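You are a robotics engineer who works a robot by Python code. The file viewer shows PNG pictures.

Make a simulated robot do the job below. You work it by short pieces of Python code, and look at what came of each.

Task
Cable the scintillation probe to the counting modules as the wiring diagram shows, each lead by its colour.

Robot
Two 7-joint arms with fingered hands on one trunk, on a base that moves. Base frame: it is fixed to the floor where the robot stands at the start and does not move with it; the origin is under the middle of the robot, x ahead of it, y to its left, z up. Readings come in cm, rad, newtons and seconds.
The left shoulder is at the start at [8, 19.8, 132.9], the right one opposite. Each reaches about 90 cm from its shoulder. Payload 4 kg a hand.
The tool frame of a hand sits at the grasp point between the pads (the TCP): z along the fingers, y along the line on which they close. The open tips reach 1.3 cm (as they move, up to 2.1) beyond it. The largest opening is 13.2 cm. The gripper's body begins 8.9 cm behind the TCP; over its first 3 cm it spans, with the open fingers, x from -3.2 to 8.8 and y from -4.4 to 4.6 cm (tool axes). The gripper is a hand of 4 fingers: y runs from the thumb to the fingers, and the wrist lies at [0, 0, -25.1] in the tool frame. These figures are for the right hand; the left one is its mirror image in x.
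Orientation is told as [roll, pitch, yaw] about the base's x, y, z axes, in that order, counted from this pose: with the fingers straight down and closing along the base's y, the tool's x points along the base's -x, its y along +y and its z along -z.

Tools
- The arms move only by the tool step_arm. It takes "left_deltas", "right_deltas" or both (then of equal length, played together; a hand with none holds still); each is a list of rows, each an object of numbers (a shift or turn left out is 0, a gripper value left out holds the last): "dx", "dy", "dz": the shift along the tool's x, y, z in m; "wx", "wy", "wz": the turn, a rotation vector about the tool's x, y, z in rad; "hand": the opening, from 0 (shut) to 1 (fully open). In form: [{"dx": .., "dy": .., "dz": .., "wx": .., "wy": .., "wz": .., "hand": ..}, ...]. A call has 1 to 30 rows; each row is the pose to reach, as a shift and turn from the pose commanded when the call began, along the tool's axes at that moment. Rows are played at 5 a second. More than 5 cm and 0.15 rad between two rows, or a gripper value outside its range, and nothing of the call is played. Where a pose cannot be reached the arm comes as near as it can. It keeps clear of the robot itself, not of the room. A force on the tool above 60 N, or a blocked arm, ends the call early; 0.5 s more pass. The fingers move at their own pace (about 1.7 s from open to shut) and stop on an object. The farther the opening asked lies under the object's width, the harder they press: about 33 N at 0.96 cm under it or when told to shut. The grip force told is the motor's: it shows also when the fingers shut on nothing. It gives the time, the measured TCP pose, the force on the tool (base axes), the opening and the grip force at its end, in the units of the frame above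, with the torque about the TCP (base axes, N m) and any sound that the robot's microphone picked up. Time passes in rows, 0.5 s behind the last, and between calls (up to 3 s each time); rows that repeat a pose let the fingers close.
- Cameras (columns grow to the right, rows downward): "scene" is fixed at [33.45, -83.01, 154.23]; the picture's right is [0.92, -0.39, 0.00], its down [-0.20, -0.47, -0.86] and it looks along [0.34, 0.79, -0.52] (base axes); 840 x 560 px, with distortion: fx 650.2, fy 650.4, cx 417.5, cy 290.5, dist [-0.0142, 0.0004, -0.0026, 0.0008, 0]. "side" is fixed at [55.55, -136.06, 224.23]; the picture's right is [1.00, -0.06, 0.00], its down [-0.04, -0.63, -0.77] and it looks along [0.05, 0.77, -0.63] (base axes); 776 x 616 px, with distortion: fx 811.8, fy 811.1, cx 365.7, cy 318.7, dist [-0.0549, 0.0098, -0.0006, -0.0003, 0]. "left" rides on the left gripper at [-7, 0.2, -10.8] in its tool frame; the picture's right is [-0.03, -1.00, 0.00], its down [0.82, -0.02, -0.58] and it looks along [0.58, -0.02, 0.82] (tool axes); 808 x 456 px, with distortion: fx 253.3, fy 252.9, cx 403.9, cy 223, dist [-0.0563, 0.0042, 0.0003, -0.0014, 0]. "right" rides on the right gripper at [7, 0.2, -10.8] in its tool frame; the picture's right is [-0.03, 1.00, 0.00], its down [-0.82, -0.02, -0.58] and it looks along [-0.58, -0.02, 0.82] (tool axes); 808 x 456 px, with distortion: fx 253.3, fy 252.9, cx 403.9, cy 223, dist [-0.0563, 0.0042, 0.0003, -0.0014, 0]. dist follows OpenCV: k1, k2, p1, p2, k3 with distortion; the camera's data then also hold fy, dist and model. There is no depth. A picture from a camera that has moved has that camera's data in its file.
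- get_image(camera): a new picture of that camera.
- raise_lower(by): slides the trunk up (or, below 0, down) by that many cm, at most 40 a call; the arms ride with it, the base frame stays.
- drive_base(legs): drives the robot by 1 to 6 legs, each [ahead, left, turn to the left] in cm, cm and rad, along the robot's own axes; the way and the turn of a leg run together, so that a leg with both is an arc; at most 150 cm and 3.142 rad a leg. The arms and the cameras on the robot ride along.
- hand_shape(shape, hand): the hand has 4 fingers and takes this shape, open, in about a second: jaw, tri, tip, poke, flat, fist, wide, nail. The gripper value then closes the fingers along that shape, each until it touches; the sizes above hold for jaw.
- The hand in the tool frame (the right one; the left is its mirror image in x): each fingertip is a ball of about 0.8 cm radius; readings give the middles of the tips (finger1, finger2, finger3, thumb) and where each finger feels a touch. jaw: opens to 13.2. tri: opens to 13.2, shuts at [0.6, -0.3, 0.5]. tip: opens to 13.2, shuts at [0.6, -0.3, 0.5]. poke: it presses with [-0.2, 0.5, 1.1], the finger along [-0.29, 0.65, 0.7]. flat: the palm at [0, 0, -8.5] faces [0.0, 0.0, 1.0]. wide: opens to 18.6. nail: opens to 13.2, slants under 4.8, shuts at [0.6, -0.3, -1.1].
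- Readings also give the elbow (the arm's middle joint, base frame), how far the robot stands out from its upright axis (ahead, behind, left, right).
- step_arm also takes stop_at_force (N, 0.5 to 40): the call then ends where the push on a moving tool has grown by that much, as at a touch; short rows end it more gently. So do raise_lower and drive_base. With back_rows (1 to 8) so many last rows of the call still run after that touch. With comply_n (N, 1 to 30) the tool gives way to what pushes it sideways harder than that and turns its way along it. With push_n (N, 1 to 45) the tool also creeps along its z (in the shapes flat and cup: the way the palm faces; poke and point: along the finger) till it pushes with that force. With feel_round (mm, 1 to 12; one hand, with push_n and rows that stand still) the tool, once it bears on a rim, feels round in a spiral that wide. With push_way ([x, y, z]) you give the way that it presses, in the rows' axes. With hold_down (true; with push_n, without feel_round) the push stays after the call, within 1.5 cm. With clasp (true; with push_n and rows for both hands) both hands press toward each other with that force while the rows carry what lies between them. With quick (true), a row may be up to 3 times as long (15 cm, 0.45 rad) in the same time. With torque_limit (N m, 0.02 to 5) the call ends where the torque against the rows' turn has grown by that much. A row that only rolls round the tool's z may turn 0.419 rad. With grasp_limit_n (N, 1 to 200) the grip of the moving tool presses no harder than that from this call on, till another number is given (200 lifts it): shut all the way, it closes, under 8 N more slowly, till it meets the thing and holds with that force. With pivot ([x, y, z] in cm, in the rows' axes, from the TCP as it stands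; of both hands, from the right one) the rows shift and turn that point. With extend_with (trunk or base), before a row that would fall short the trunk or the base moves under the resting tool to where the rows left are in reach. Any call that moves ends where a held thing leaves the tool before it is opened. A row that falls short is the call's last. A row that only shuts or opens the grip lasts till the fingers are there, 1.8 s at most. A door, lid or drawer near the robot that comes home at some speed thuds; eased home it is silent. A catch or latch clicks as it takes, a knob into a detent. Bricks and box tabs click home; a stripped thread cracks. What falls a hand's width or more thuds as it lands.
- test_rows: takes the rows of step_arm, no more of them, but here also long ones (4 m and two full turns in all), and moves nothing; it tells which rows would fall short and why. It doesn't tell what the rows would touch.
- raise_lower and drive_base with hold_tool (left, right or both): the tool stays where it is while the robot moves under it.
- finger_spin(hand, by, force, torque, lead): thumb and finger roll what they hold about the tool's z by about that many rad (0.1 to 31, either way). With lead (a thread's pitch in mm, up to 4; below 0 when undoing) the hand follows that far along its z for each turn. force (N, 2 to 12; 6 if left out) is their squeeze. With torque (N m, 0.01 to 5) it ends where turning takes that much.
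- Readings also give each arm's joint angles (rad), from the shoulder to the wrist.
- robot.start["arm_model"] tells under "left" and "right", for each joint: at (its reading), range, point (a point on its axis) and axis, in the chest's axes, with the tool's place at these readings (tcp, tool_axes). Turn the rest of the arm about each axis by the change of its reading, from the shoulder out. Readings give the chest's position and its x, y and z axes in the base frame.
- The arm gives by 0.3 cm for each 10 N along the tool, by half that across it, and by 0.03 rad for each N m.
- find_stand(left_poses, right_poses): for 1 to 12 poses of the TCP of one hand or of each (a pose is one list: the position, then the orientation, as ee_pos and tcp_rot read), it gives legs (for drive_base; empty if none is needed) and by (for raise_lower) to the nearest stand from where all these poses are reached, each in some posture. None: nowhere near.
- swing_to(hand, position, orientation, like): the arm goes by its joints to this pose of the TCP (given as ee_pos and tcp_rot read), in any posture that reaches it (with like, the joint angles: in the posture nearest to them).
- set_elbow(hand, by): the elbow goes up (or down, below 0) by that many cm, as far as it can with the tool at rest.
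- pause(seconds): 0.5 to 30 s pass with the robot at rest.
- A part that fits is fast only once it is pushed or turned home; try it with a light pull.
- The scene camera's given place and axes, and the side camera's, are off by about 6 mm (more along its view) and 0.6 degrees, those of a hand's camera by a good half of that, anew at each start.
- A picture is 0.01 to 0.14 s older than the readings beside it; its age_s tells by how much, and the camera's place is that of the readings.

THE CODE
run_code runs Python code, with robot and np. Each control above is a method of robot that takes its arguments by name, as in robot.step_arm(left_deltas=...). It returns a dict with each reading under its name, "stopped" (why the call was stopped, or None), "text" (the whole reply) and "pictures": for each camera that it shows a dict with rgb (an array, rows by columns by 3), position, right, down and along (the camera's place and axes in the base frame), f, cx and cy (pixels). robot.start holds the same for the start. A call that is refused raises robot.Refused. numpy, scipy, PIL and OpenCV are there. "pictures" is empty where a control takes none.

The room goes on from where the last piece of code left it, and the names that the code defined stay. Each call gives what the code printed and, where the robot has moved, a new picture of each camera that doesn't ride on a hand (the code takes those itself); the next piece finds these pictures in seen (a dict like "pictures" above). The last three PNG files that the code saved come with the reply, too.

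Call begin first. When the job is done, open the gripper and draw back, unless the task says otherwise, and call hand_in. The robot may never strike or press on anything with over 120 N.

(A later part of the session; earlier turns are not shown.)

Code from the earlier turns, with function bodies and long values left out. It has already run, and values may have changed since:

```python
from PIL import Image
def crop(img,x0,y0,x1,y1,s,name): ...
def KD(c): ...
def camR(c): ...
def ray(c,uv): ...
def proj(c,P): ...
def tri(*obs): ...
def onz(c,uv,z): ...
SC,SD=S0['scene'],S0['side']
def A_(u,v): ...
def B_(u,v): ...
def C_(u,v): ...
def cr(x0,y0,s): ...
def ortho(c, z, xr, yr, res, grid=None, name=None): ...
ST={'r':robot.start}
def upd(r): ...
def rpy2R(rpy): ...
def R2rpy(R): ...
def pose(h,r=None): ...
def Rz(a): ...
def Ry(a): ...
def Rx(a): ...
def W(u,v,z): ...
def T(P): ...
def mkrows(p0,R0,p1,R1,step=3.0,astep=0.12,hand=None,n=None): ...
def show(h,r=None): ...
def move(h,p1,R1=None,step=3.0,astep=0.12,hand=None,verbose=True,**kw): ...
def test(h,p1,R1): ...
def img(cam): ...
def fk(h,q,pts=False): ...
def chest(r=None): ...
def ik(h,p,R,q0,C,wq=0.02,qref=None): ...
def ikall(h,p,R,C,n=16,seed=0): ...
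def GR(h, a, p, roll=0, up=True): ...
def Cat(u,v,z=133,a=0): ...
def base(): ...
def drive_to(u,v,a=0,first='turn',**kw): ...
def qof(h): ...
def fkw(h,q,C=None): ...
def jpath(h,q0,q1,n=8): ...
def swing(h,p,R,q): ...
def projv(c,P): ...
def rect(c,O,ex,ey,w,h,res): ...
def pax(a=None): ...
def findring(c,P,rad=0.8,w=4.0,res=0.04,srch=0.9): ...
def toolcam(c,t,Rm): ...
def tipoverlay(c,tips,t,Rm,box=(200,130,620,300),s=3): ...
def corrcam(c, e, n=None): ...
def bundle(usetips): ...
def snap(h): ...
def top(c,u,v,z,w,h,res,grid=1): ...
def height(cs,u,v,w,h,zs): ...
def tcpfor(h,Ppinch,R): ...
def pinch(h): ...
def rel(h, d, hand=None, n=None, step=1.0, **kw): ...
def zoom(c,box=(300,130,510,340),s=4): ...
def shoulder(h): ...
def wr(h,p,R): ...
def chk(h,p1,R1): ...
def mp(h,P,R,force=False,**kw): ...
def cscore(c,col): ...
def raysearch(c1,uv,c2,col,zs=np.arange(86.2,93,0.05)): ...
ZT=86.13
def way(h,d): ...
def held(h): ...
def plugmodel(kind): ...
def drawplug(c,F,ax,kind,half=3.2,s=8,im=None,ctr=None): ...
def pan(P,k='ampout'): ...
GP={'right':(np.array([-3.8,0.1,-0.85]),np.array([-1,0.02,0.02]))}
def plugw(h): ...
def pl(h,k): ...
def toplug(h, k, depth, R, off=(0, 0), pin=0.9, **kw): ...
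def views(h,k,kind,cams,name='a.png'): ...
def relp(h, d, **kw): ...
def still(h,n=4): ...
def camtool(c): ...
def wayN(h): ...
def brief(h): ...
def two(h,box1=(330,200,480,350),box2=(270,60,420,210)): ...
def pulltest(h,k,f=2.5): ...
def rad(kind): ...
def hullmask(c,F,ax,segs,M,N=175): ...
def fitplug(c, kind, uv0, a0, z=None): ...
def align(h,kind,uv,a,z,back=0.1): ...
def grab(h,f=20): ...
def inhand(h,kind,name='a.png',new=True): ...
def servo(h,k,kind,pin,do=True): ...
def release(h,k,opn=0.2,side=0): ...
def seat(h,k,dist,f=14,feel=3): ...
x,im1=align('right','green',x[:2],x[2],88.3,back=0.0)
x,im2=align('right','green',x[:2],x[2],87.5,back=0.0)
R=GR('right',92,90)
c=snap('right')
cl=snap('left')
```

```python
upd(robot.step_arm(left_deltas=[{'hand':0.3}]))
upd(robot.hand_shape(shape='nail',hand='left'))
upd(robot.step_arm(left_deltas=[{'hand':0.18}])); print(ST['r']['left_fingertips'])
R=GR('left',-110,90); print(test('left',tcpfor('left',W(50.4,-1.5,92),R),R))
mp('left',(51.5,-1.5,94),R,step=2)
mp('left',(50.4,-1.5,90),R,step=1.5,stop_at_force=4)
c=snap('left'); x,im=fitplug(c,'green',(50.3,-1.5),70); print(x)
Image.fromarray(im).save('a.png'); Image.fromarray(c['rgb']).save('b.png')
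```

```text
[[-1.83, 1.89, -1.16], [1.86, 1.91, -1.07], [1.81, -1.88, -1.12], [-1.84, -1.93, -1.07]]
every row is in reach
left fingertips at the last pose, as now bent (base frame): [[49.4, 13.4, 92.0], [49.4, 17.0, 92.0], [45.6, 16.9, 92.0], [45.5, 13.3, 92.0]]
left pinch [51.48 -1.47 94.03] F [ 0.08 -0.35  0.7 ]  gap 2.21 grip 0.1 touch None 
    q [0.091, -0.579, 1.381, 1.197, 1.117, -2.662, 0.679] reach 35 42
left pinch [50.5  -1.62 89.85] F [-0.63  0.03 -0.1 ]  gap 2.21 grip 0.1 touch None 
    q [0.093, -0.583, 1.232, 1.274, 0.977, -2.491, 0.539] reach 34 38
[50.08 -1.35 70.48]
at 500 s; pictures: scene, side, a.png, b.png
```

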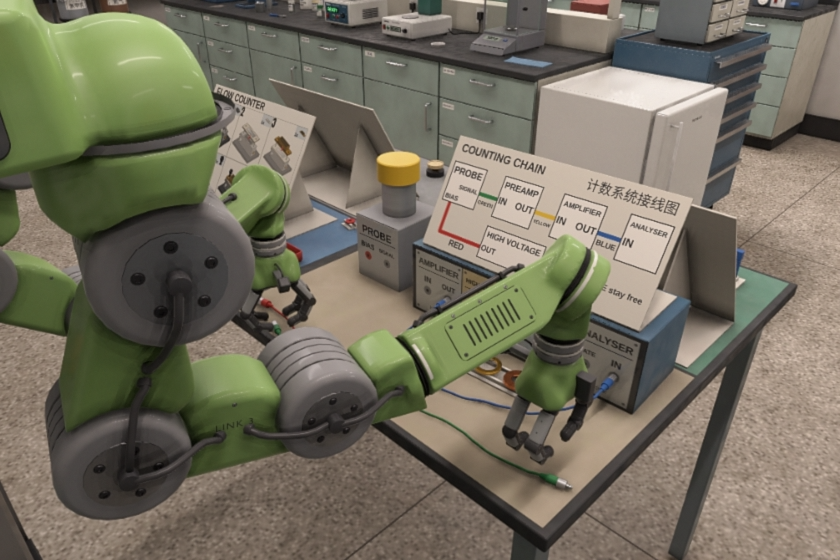

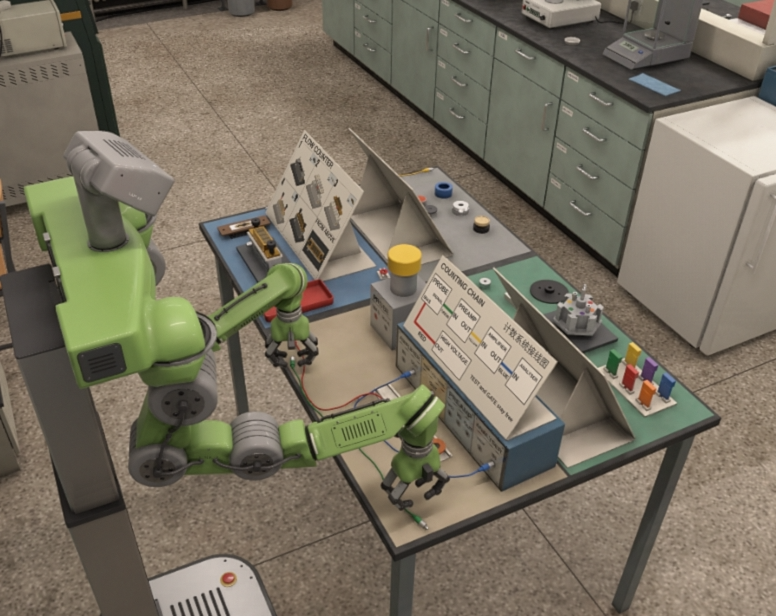

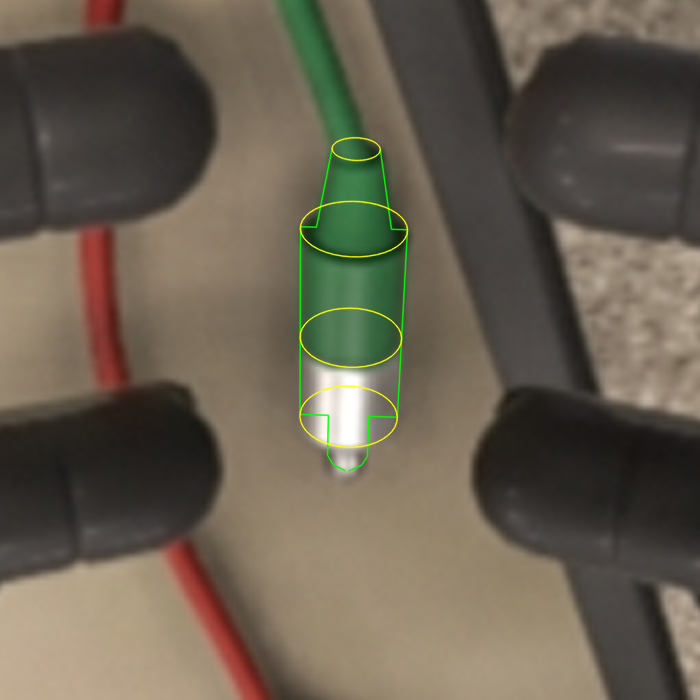

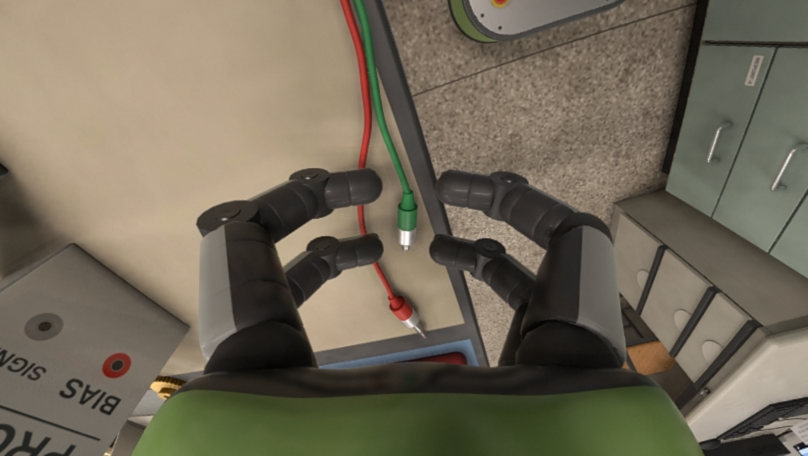

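```python
x,im1=align('left','green',x[:2],x[2],88.3,back=0.05)
x,im2=align('left','green',x[:2],x[2],87.5,back=0.05)
upd(robot.step_arm(left_deltas=[{}]*8,push_n=2)); brief('left'); c=snap('left')
Image.fromarray(np.hstack([im2,zoom(c,(280,130,520,305),4)])).save('a.png')
```

```text
plug [50.09 -1.35 70.34] corr [-0.19 -0.07]
left pinch [50.22 -1.63 88.47] F [-0.63  0.03 -0.4 ]  gap 2.21 grip 0.1 touch None 
    q [0.089, -0.576, 1.169, 1.304, 0.922, -2.424, 0.492] reach 34 39
plug [50.08 -1.3  70.93] corr [ 0.02 -0.07]
left pinch [50.23 -1.69 87.34] F [-0.13 -0.06 -0.1 ]  gap 2.21 grip 0.1 touch None 
    q [0.089, -0.567, 1.134, 1.309, 0.897, -2.379, 0.475] reach 33 39
left pinch [50.19 -1.76 86.97] F [0.23 0.87 2.5 ] mean [0.28 0.48 0.59] gap 2.36 grip 0.1 touch None
at 504 s; pictures: scene, side, a.png
```

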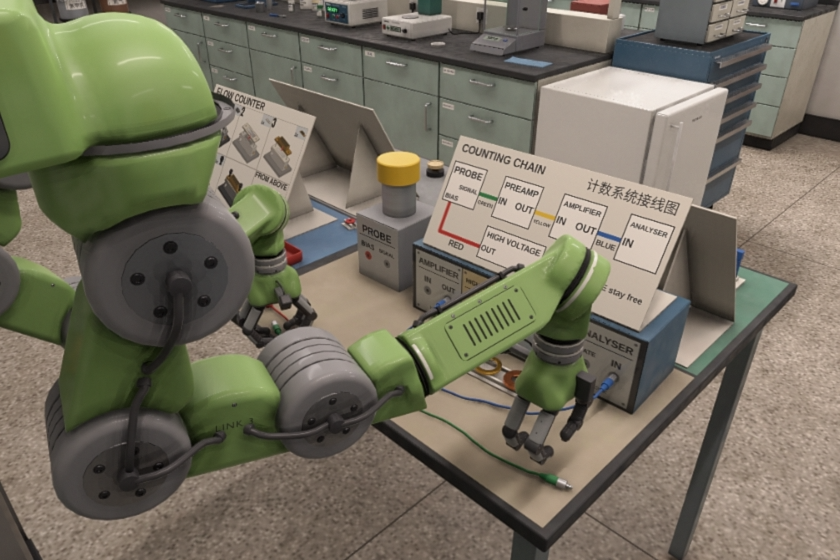

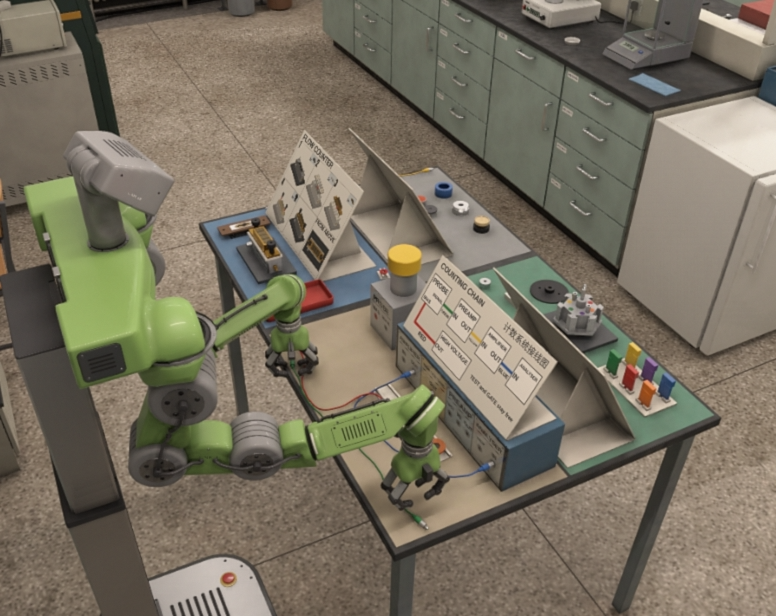

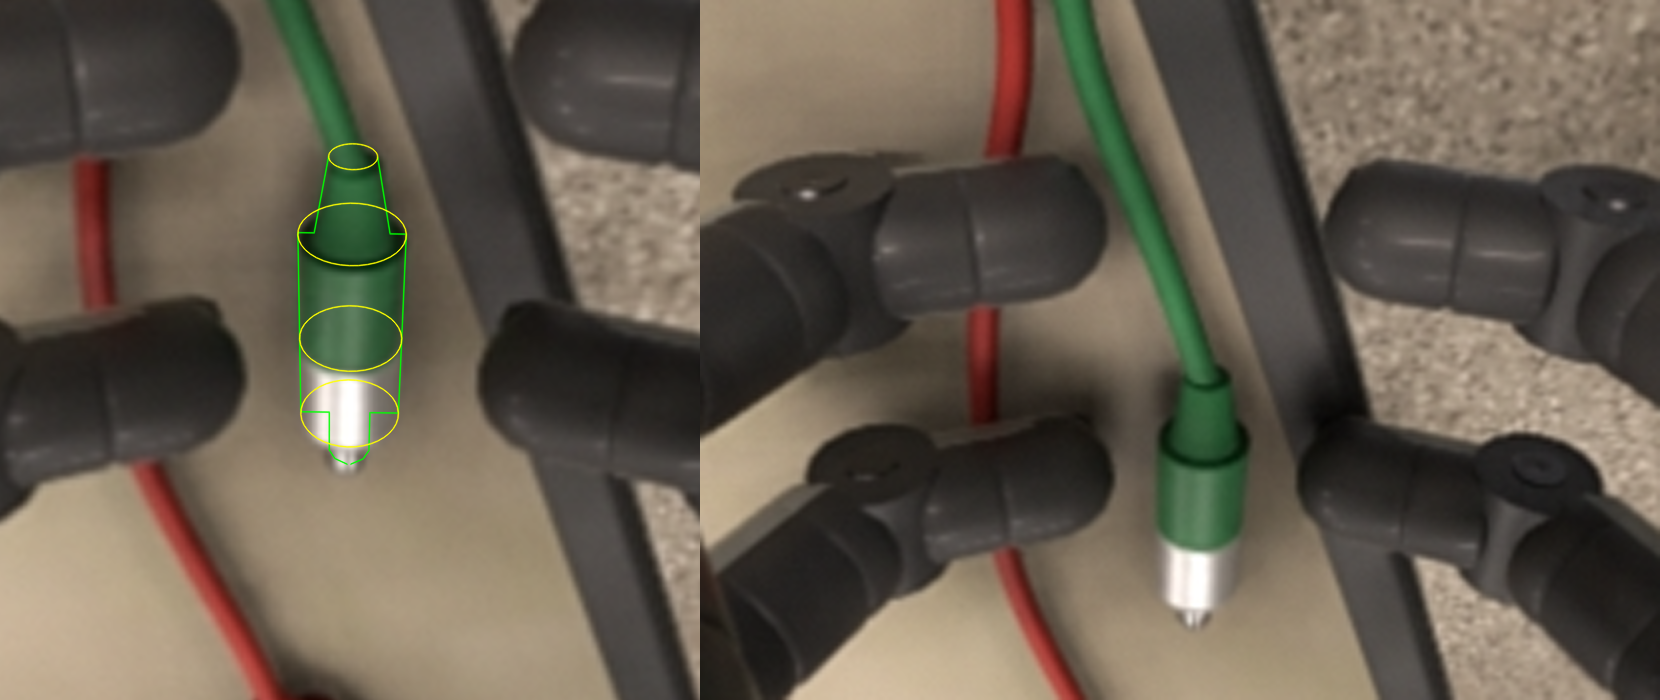

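```python
c=grab('left')
```

```text
left pinch [50.23 -1.76 87.02] F [ 0.19 -0.07  3.2 ] mean [0.2  0.79 3.05] gap 2.35 grip 0.0 touch None 
left pinch [50.24 -1.77 86.94] F [1.36 1.29 4.1 ] mean [1.13 0.26 2.75] gap 0.2 grip 4.9 touch [[-1.76, 0.59, -0.22], [1.88, 0.61, -0.88], [1.76, -0.63, -1.06], None] 
left pinch [50.21 -1.7  88.45] F [ 0.05 -0.98  0.1 ]  gap 0.15 grip 4.6 touch [None, [1.88, 0.55, -0.91], [1.85, -0.6, -1.0], None] 
left pinch [50.24 -1.7  88.45] F [-0.3   0.33 -0.8 ] mean [ 0.12 -0.02 -0.22] gap 0.06 grip 20.1 touch [None, [1.85, 0.46, -0.85], [1.84, -0.6, -0.84], None] 
[[-1.82, 0.48, -0.91], [1.8, 0.99, -1.2], [1.78, -1.08, -1.22], [-1.8, -0.67, -1.1]]
at 513 s; pictures: scene, side, b.png
```

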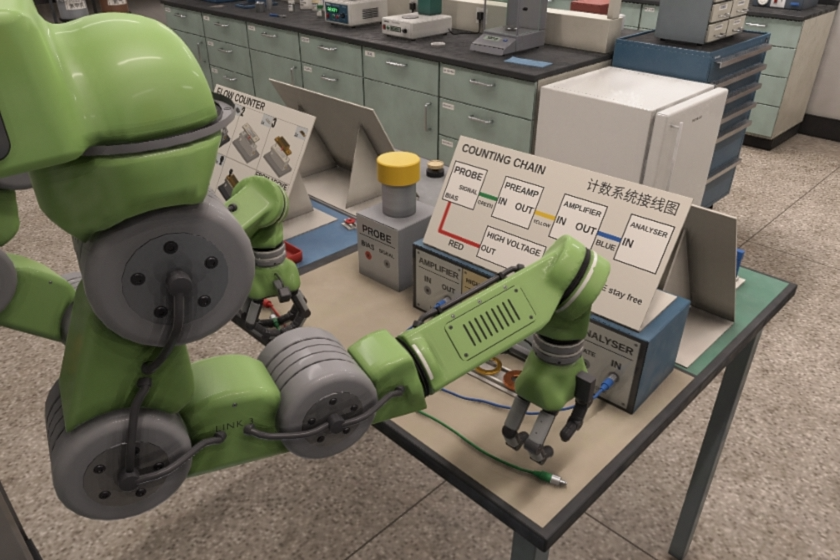

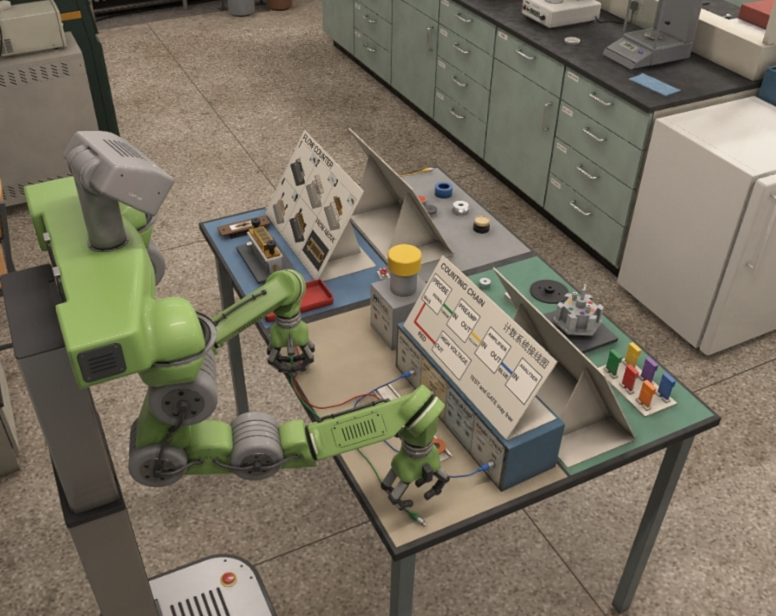

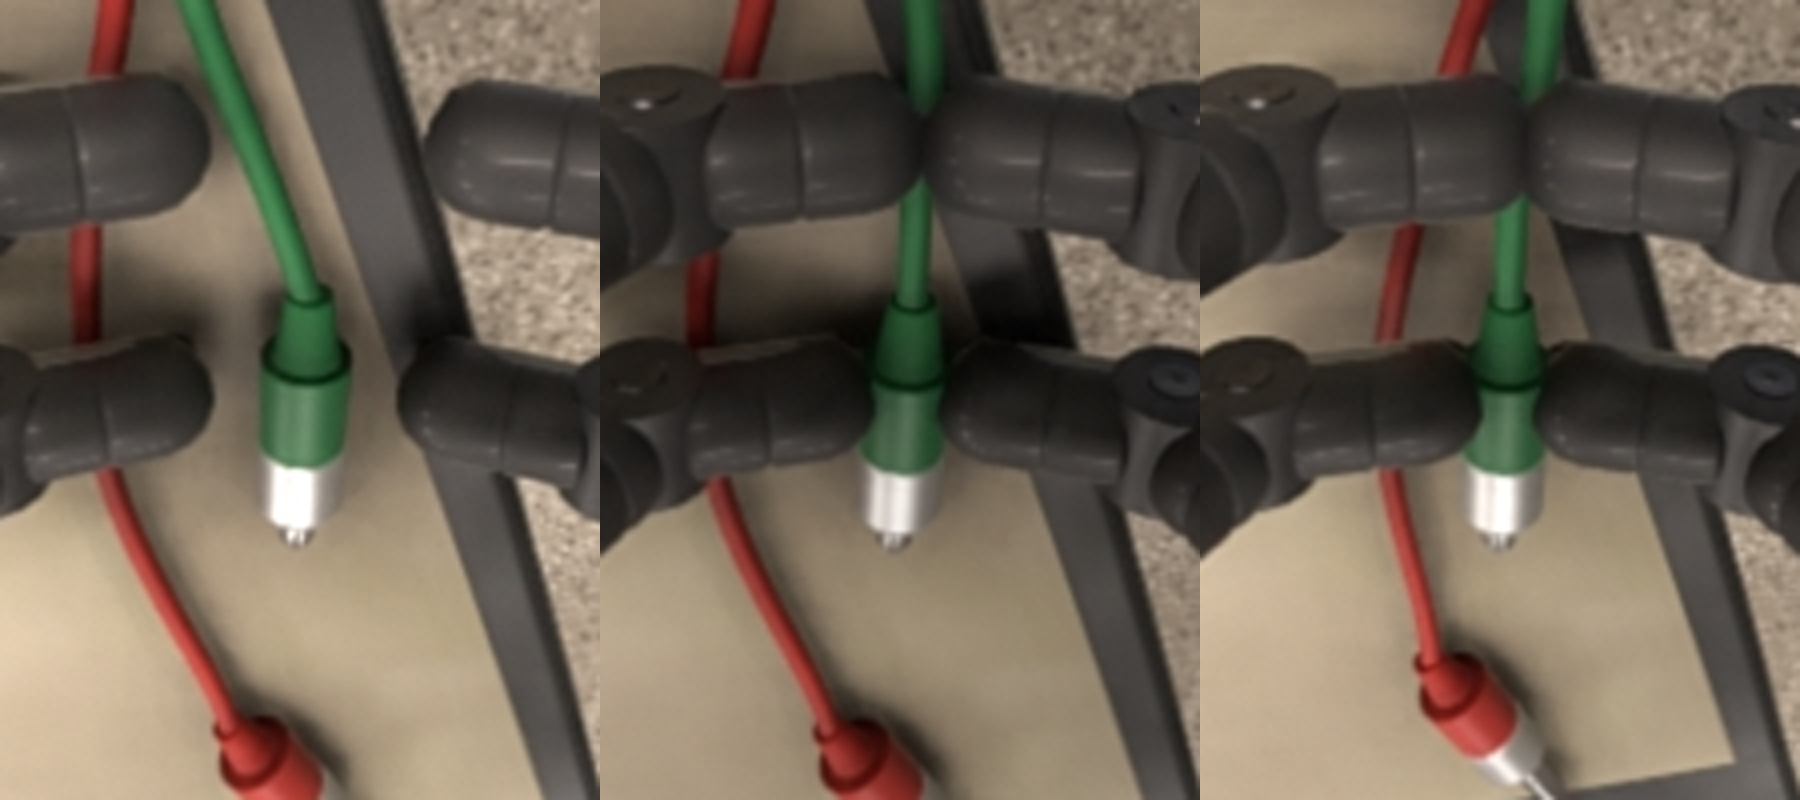

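```python
for P,a in [((53,-0.8,93),-112),((61,-2,93),-135),((67,-4.4,91.8),-177)]:
    mp('left',P,GR('left',a,90),step=1,astep=0.07,stop_at_force=3)
    if not held('left') or ST['r']['stopped']: print('CHECK'); break
cl=snap('left'); c=snap('right')
Image.fromarray(np.vstack([cl['rgb'],c['rgb']])).save('a.png')
```

```text
left pinch [53.11 -0.63 92.79] F [-0.96 -0.27  1.4 ]  gap 0.05 grip 20.3 touch [None, [1.94, 0.47, -0.91], [1.72, -0.61, -0.87], None] 
    q [0.113, -0.503, 1.335, 1.126, 1.049, -2.574, 0.548] reach 33 39
left pinch [60.9  -2.09 92.93] F [ 0.52  0.23 -0.3 ]  gap 0.05 grip 19.6 touch [None, [1.87, 0.56, -0.95], [1.79, -0.61, -0.94], None] 
    q [0.07, -0.134, 1.122, 0.977, 1.044, -2.574, 0.187] reach 36 46
left pinch [67.14 -4.39 91.88] F [0.13 0.06 0.4 ]  gap 0.0 grip 20.1 touch [None, [1.86, 0.53, -0.93], [1.71, -0.61, -0.93], None] 
    q [0.037, 0.185, 0.787, 0.958, 0.979, -2.498, -0.571] reach 43 51
at 522 s; pictures: scene, side, a.png
```

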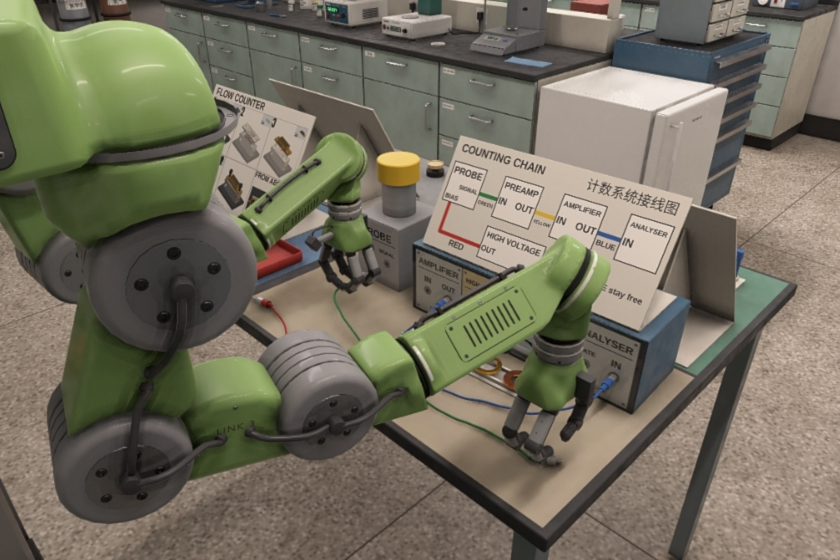

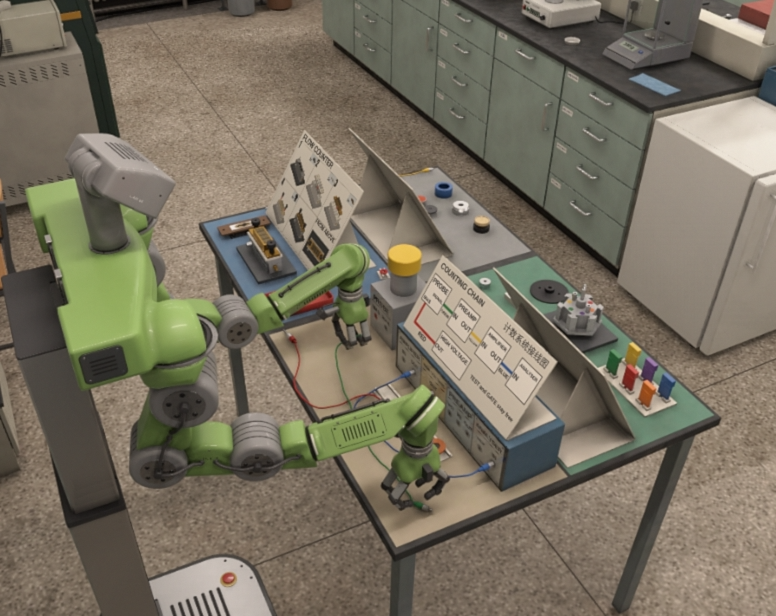

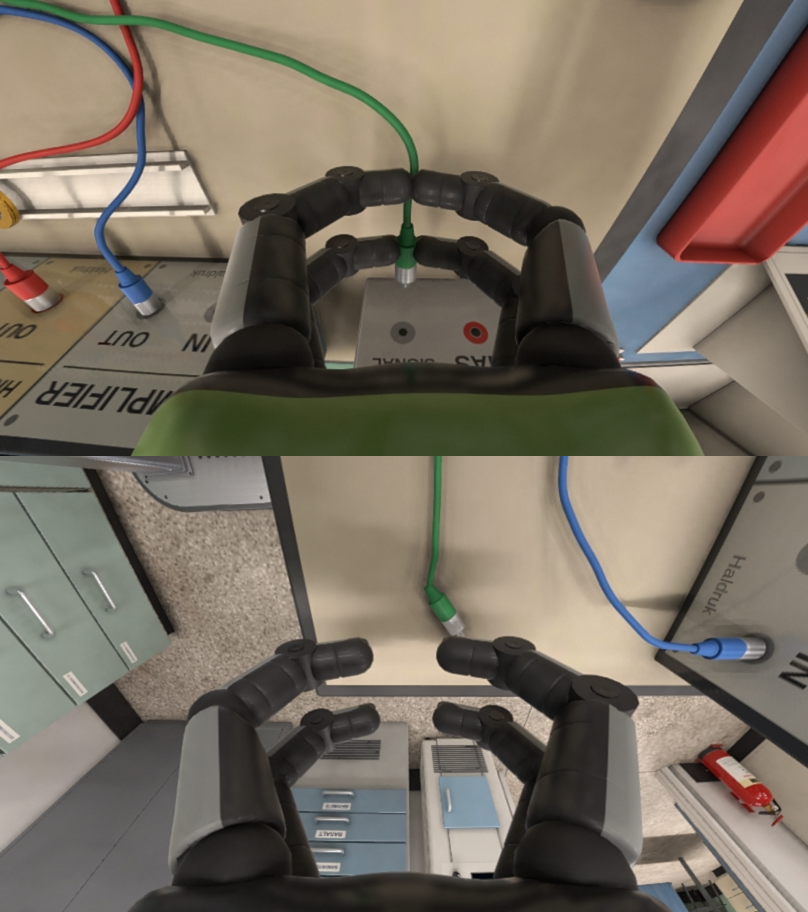

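```python
print('cap top centre',pan(tri((SC,(398,160)),(SD,(404,253)))[0],'sig'), 'by scene only, depth 5:',[pan(onz(SC,(398,160),z),'sig') for z in (108,110,112)])
mp('right',(60,-45,100),GR('right',85,50),step=2.5,hand=0.0,grasp_limit_n=5)
mp('right',(65,-30,99),GR('right',80,18),step=2.5)
mp('right',(66.5,-21.5,96),GR('right',80,12),step=2,stop_at_force=4)
GP['left']=(np.array([3.9,0.0,-0.88]),np.array([1,0.0,0.02]))
RI=GR('left',183.2,92.5)
toplug('left','sig',-5,RI,pin=1.0,step=0.8,stop_at_force=3)
inhand('left','green'); Image.fromarray(ST['c_right']['rgb']).save('b.png')
```

```text
cap top centre [  3.06  -1.49 113.24] by scene only, depth 5: [array([ 13.6 ,   8.85, 108.  ]), array([  9.6 ,   4.95, 110.  ]), array([  5.59,   1.06, 112.  ])]
right pinch [ 59.99 -44.9   99.88] F [ 0.28 -0.65 -0.1 ]  gap 0.03 grip 5.4 touch None 
    q [0.297, -0.201, 1.682, 0.29, 1.597, -2.37, 0.857] reach 41 46
right pinch [ 65.01 -30.02  99.2 ] F [0. 0. 0.]  gap 0.03 grip 5.1 touch None 
    q [0.136, -0.145, 1.37, 0.326, 1.845, -1.847, 0.574] reach 44 51
right pinch [ 66.5  -21.39  95.88] F [ 0.49 -0.4  -0.2 ]  gap 0.03 grip 4.5 touch None 
    q [-0.035, -0.019, 1.143, 0.311, 1.862, -1.606, 0.377] reach 45 54
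left pinch [68.23 -4.46 91.61] F [ 0.41 -0.05 -0.8 ]  gap 0.0 grip 19.5 touch [None, [1.87, 0.43, -0.9], [1.82, -0.55, -0.83], None] 
   face rel. socket (depth,left,dz): [-5.04 -0.1  -0.05] yaw -0.0 pitch 1.4
at 532 s; pictures: scene, side, a.png, b.png
```

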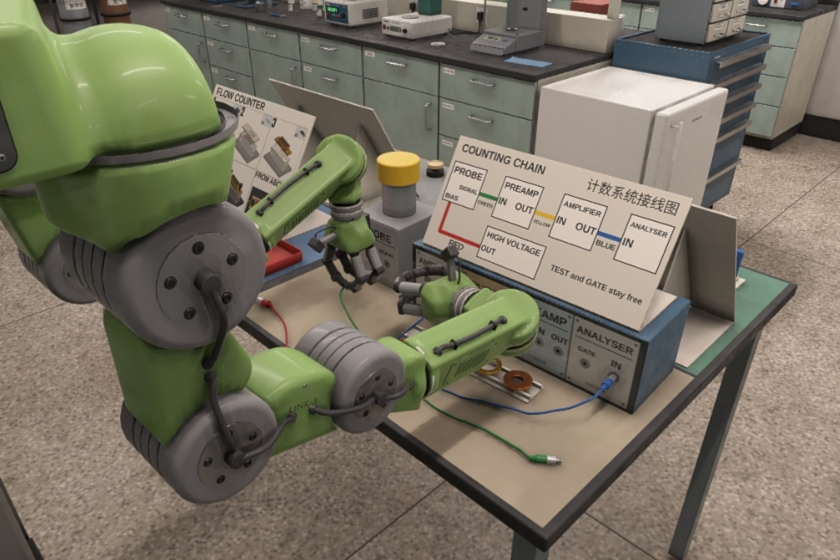

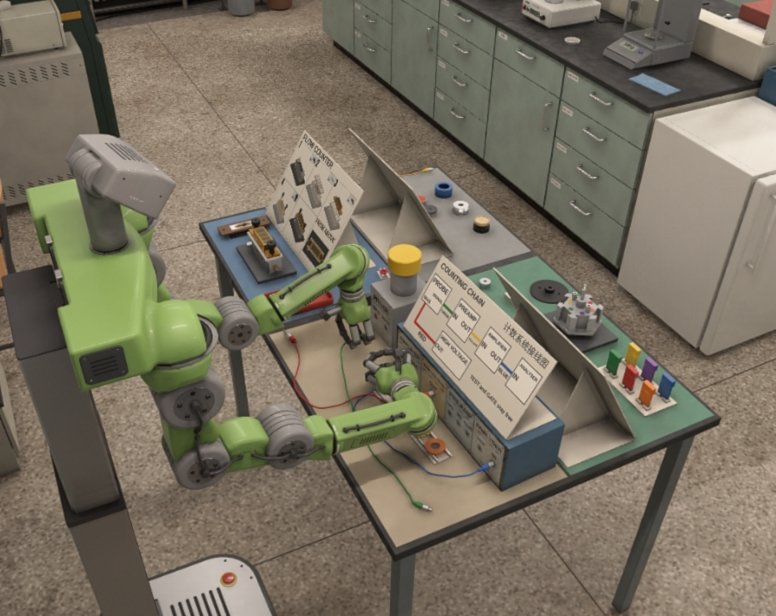

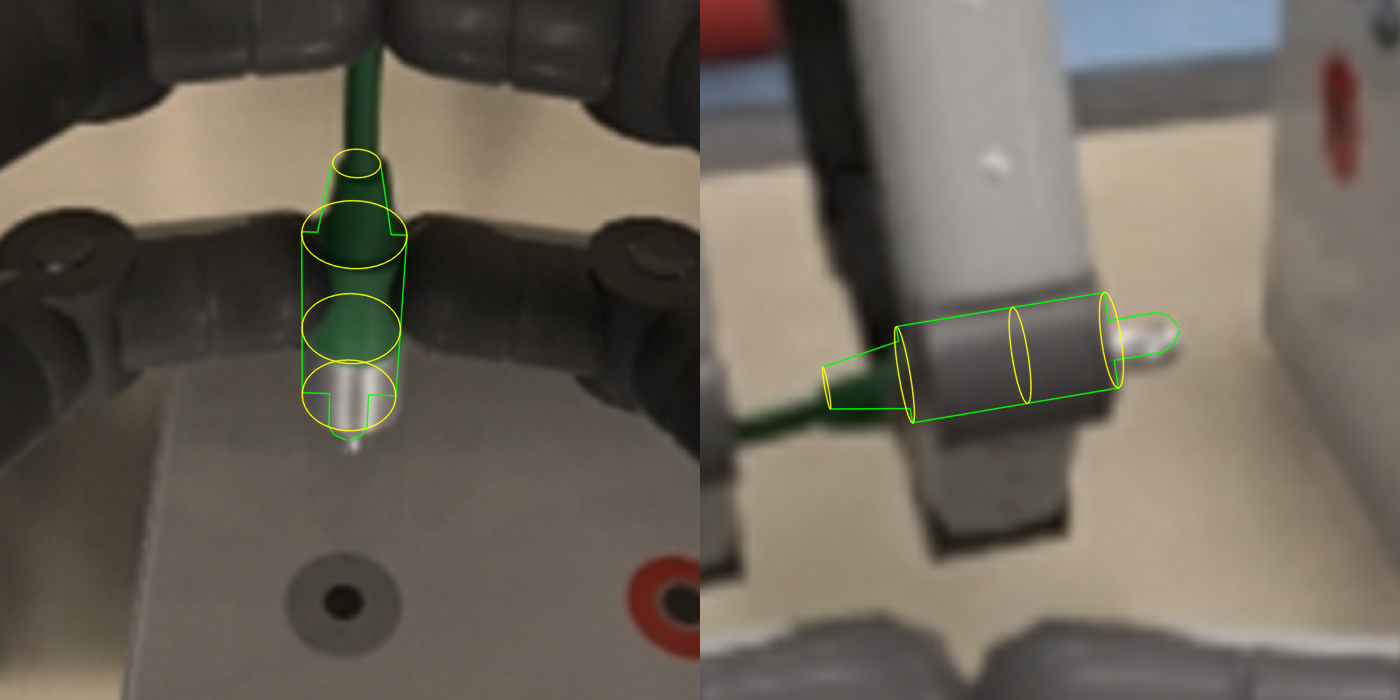

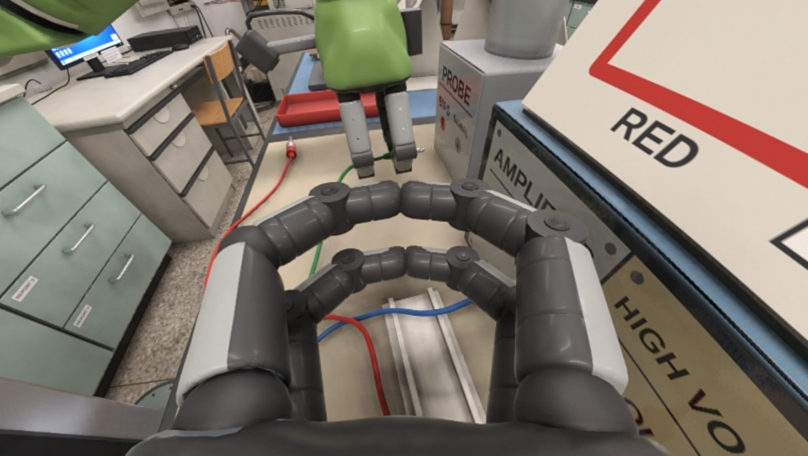

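```python
GP['left']=(np.array([3.95,-0.08,-0.84]),np.array([1,0.0,0.01]))
toplug('left','sig',-3.0,GR('left',183.2,92),pin=1.0,step=0.8,stop_at_force=3)
e=servo('left','sig','green',1.0,False)
inhand('left','green')
```

```text
left pinch [70.08 -4.27 91.77] F [ 0.37  0.39 -0.4 ]  gap 0.0 grip 20.2 touch [None, [1.83, 0.54, -0.91], [1.83, -0.59, -0.86], None] 
   face rel. socket (depth,left,dz): [-3.13  0.06  0.04] yaw 0.1 pitch 1.0
ring score 16 r 0.91 ring-SK [-0.    0.22 -0.11] ring - tip (depth,left,up) [ 2.09 -0.03 -0.16]
at 533 s; pictures: scene, side, a.png
```

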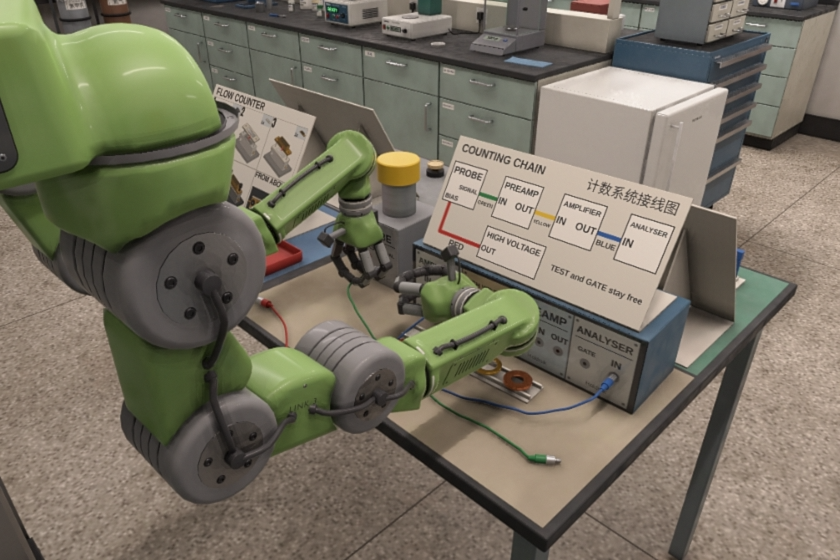

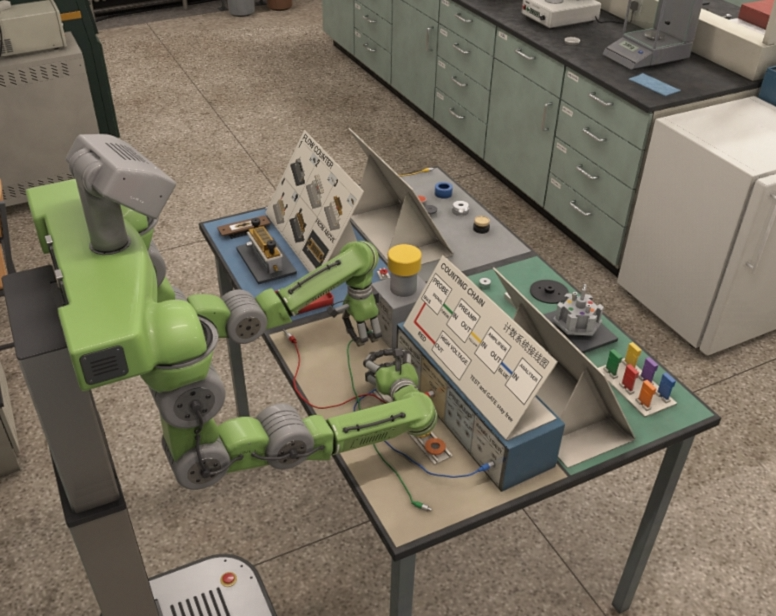

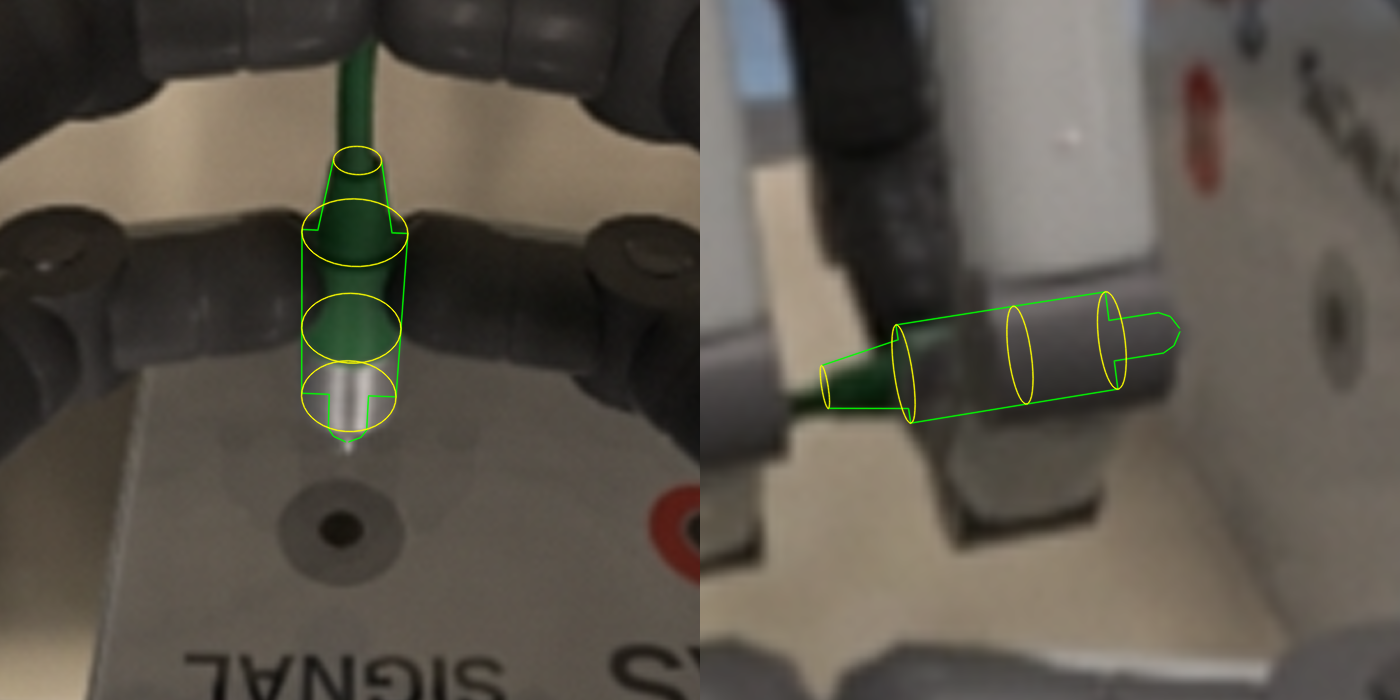

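```python
relp('left',[1.4,-0.03,-0.08],n=4); brief('left')
r=seat('left','sig',1.4)
inhand('left','green')
```

```text
left pinch [71.6 -4.2 91.6] F [ 0.   -0.54  0.  ]  gap 0.0 grip 20.0 touch [None, [1.89, 0.56, -0.87], [1.78, -0.56, -0.9], None] 
left pinch [72.57 -4.17 91.66] F [-1.05  0.62  0.9 ]  gap 0.0 grip 20.0 touch [None, [1.79, 0.5, -0.88], [1.91, -0.54, -0.95], None] STOP
   >> ["stopped in row 9 (left hand): the force on the tool changed by as much as was asked; the commanded pose now lies on the row's line, as far along as the tool got"]
   face rel. socket (depth,left,dz): [-0.64  0.03 -0.06] yaw 0.2 pitch 1.3
left pinch [73.12 -4.14 91.56] F [-6.18  1.23  1.9 ] mean [-6.07  0.24 -0.35] gap 0.0 grip 20.1 touch [None, [1.8, 0.55, -0.92], [1.96, -0.62, -0.87], None] STOP
   >> ['the left tool went since the first touch: [0.57, 0.34, -0.08]', 'heard: snap', 'stopped in row 10 (left hand): it sank and bears again, or is held from two sides; the commanded pose is now the measured one']
   face rel. socket (depth,left,dz): [-0.08 -0.02 -0.11] yaw -1.0 pitch 2.6
at 541 s; pictures: scene, side, a.png
```

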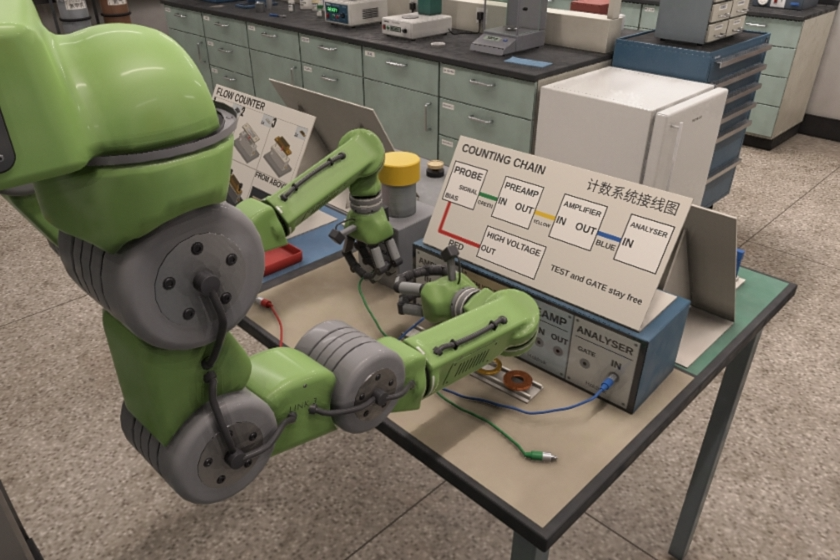

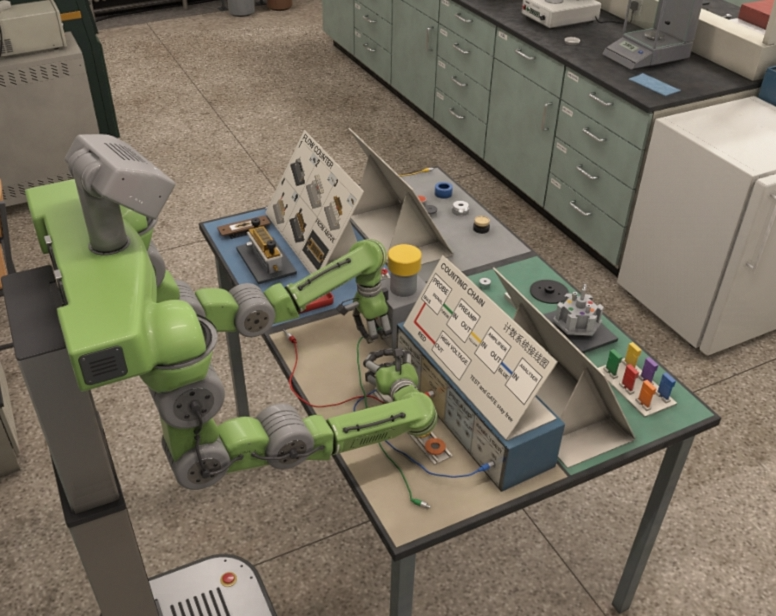

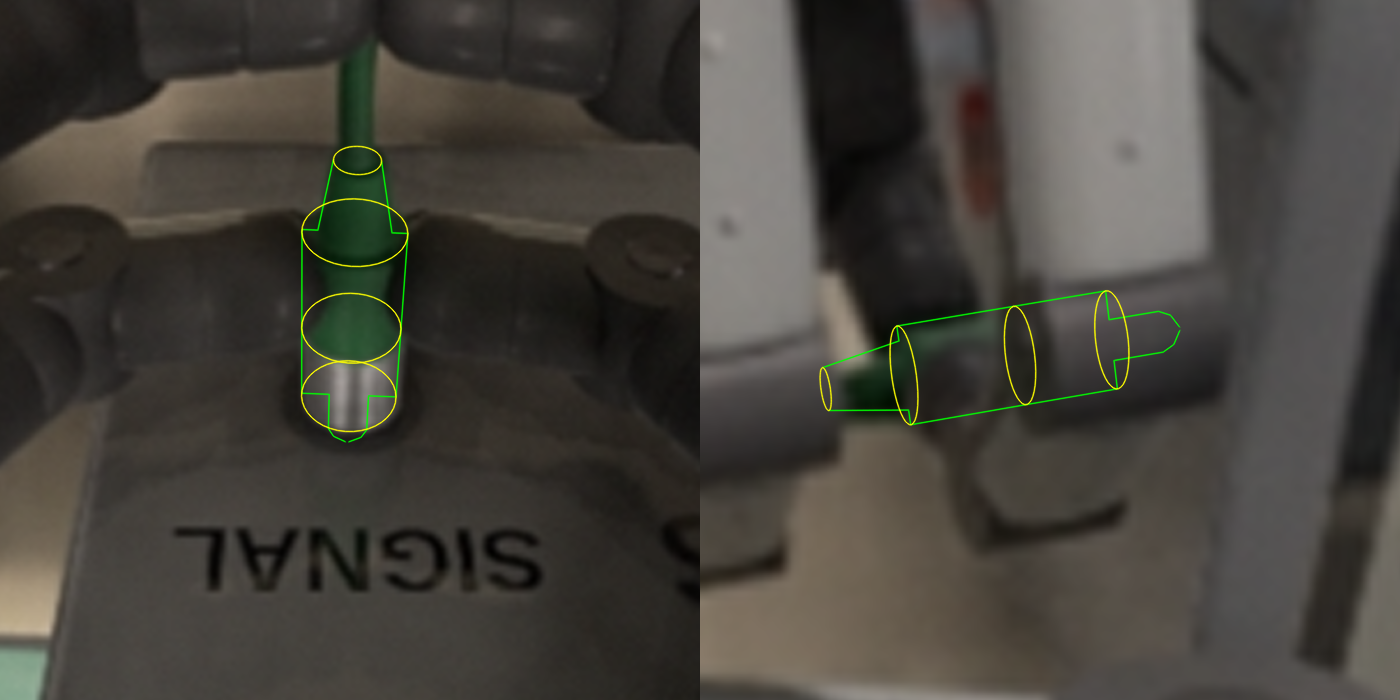

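```python
release('left','sig',0.2)
R=GR('left',-85,90); print(test('left',tcpfor('left',W(53.7,7,92),R),R))
mp('left',(60,3,96),GR('left',-130,90),step=2)
mp('left',(54,6.5,93.5),R,step=2)
c=snap('left'); x,im=fitplug(c,'red',(53.6,7.1),95); print(x)
Image.fromarray(np.hstack([im,top(c,54,6,ZT+.725,14,14,0.02)[:700]])).save('a.png'); Image.fromarray(c['rgb']).save('c.png')
```

```text
left pinch [73.   -4.26 91.45] F [1.8  0.48 0.5 ] mean [2.85 1.05 1.06] gap 0.0 grip 19.6 touch [None, [1.74, 0.49, -0.84], [1.9, -0.58, -0.89], None] 
   face rel. socket (depth,left,dz): [-0.21 -0.12 -0.22] yaw -0.9 pitch 2.6
left pinch [73.02 -4.25 91.44] F [-3.83  0.1  -0.1 ] mean [-2.23  0.06  0.77] gap 0.0 grip 20.5 touch [None, [1.8, 0.53, -0.89], [1.81, -0.67, -0.86], None] 
left pinch [73.18 -4.16 91.58] F [ 0.8   0.12 -1.  ] mean [-1.25  0.04  0.14] gap 2.64 grip 0.2 touch None 
left pinch [72.9  -4.16 92.24] F [-0.02 -0.32 -0.1 ]  gap 2.64 grip 0.2 touch None 
left pinch [72.21 -4.22 94.81] F [ 0.28 -0.11  0.2 ]  gap 2.64 grip 0.1 touch None 
left pinch [68.17 -4.38 96.82] F [ 0.37  0.39 -0.9 ]  gap 2.64 grip 0.1 touch None 
every row is in reach
left fingertips at the last pose, as now bent (base frame): [[51.0, 23.7, 92.0], [49.5, 27.0, 92.0], [45.5, 25.0, 92.0], [47.1, 21.8, 92.0]]
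left pinch [60.11  2.97 95.92] F [-0.57 -0.64  0.5 ]  gap 2.64 grip 0.1 touch None 
    q [0.183, -0.188, 1.349, 0.81, 1.059, -2.595, 0.178] reach 43 50
left pinch [53.81  6.47 93.55] F [0.45 1.43 0.  ]  gap 2.64 grip 0.0 touch None 
    q [0.29, -0.461, 1.52, 0.84, 0.932, -2.423, 0.726] reach 39 45
[53.64  7.37 97.43]
at 554 s; pictures: scene, side, b.png, a.png, c.png
```

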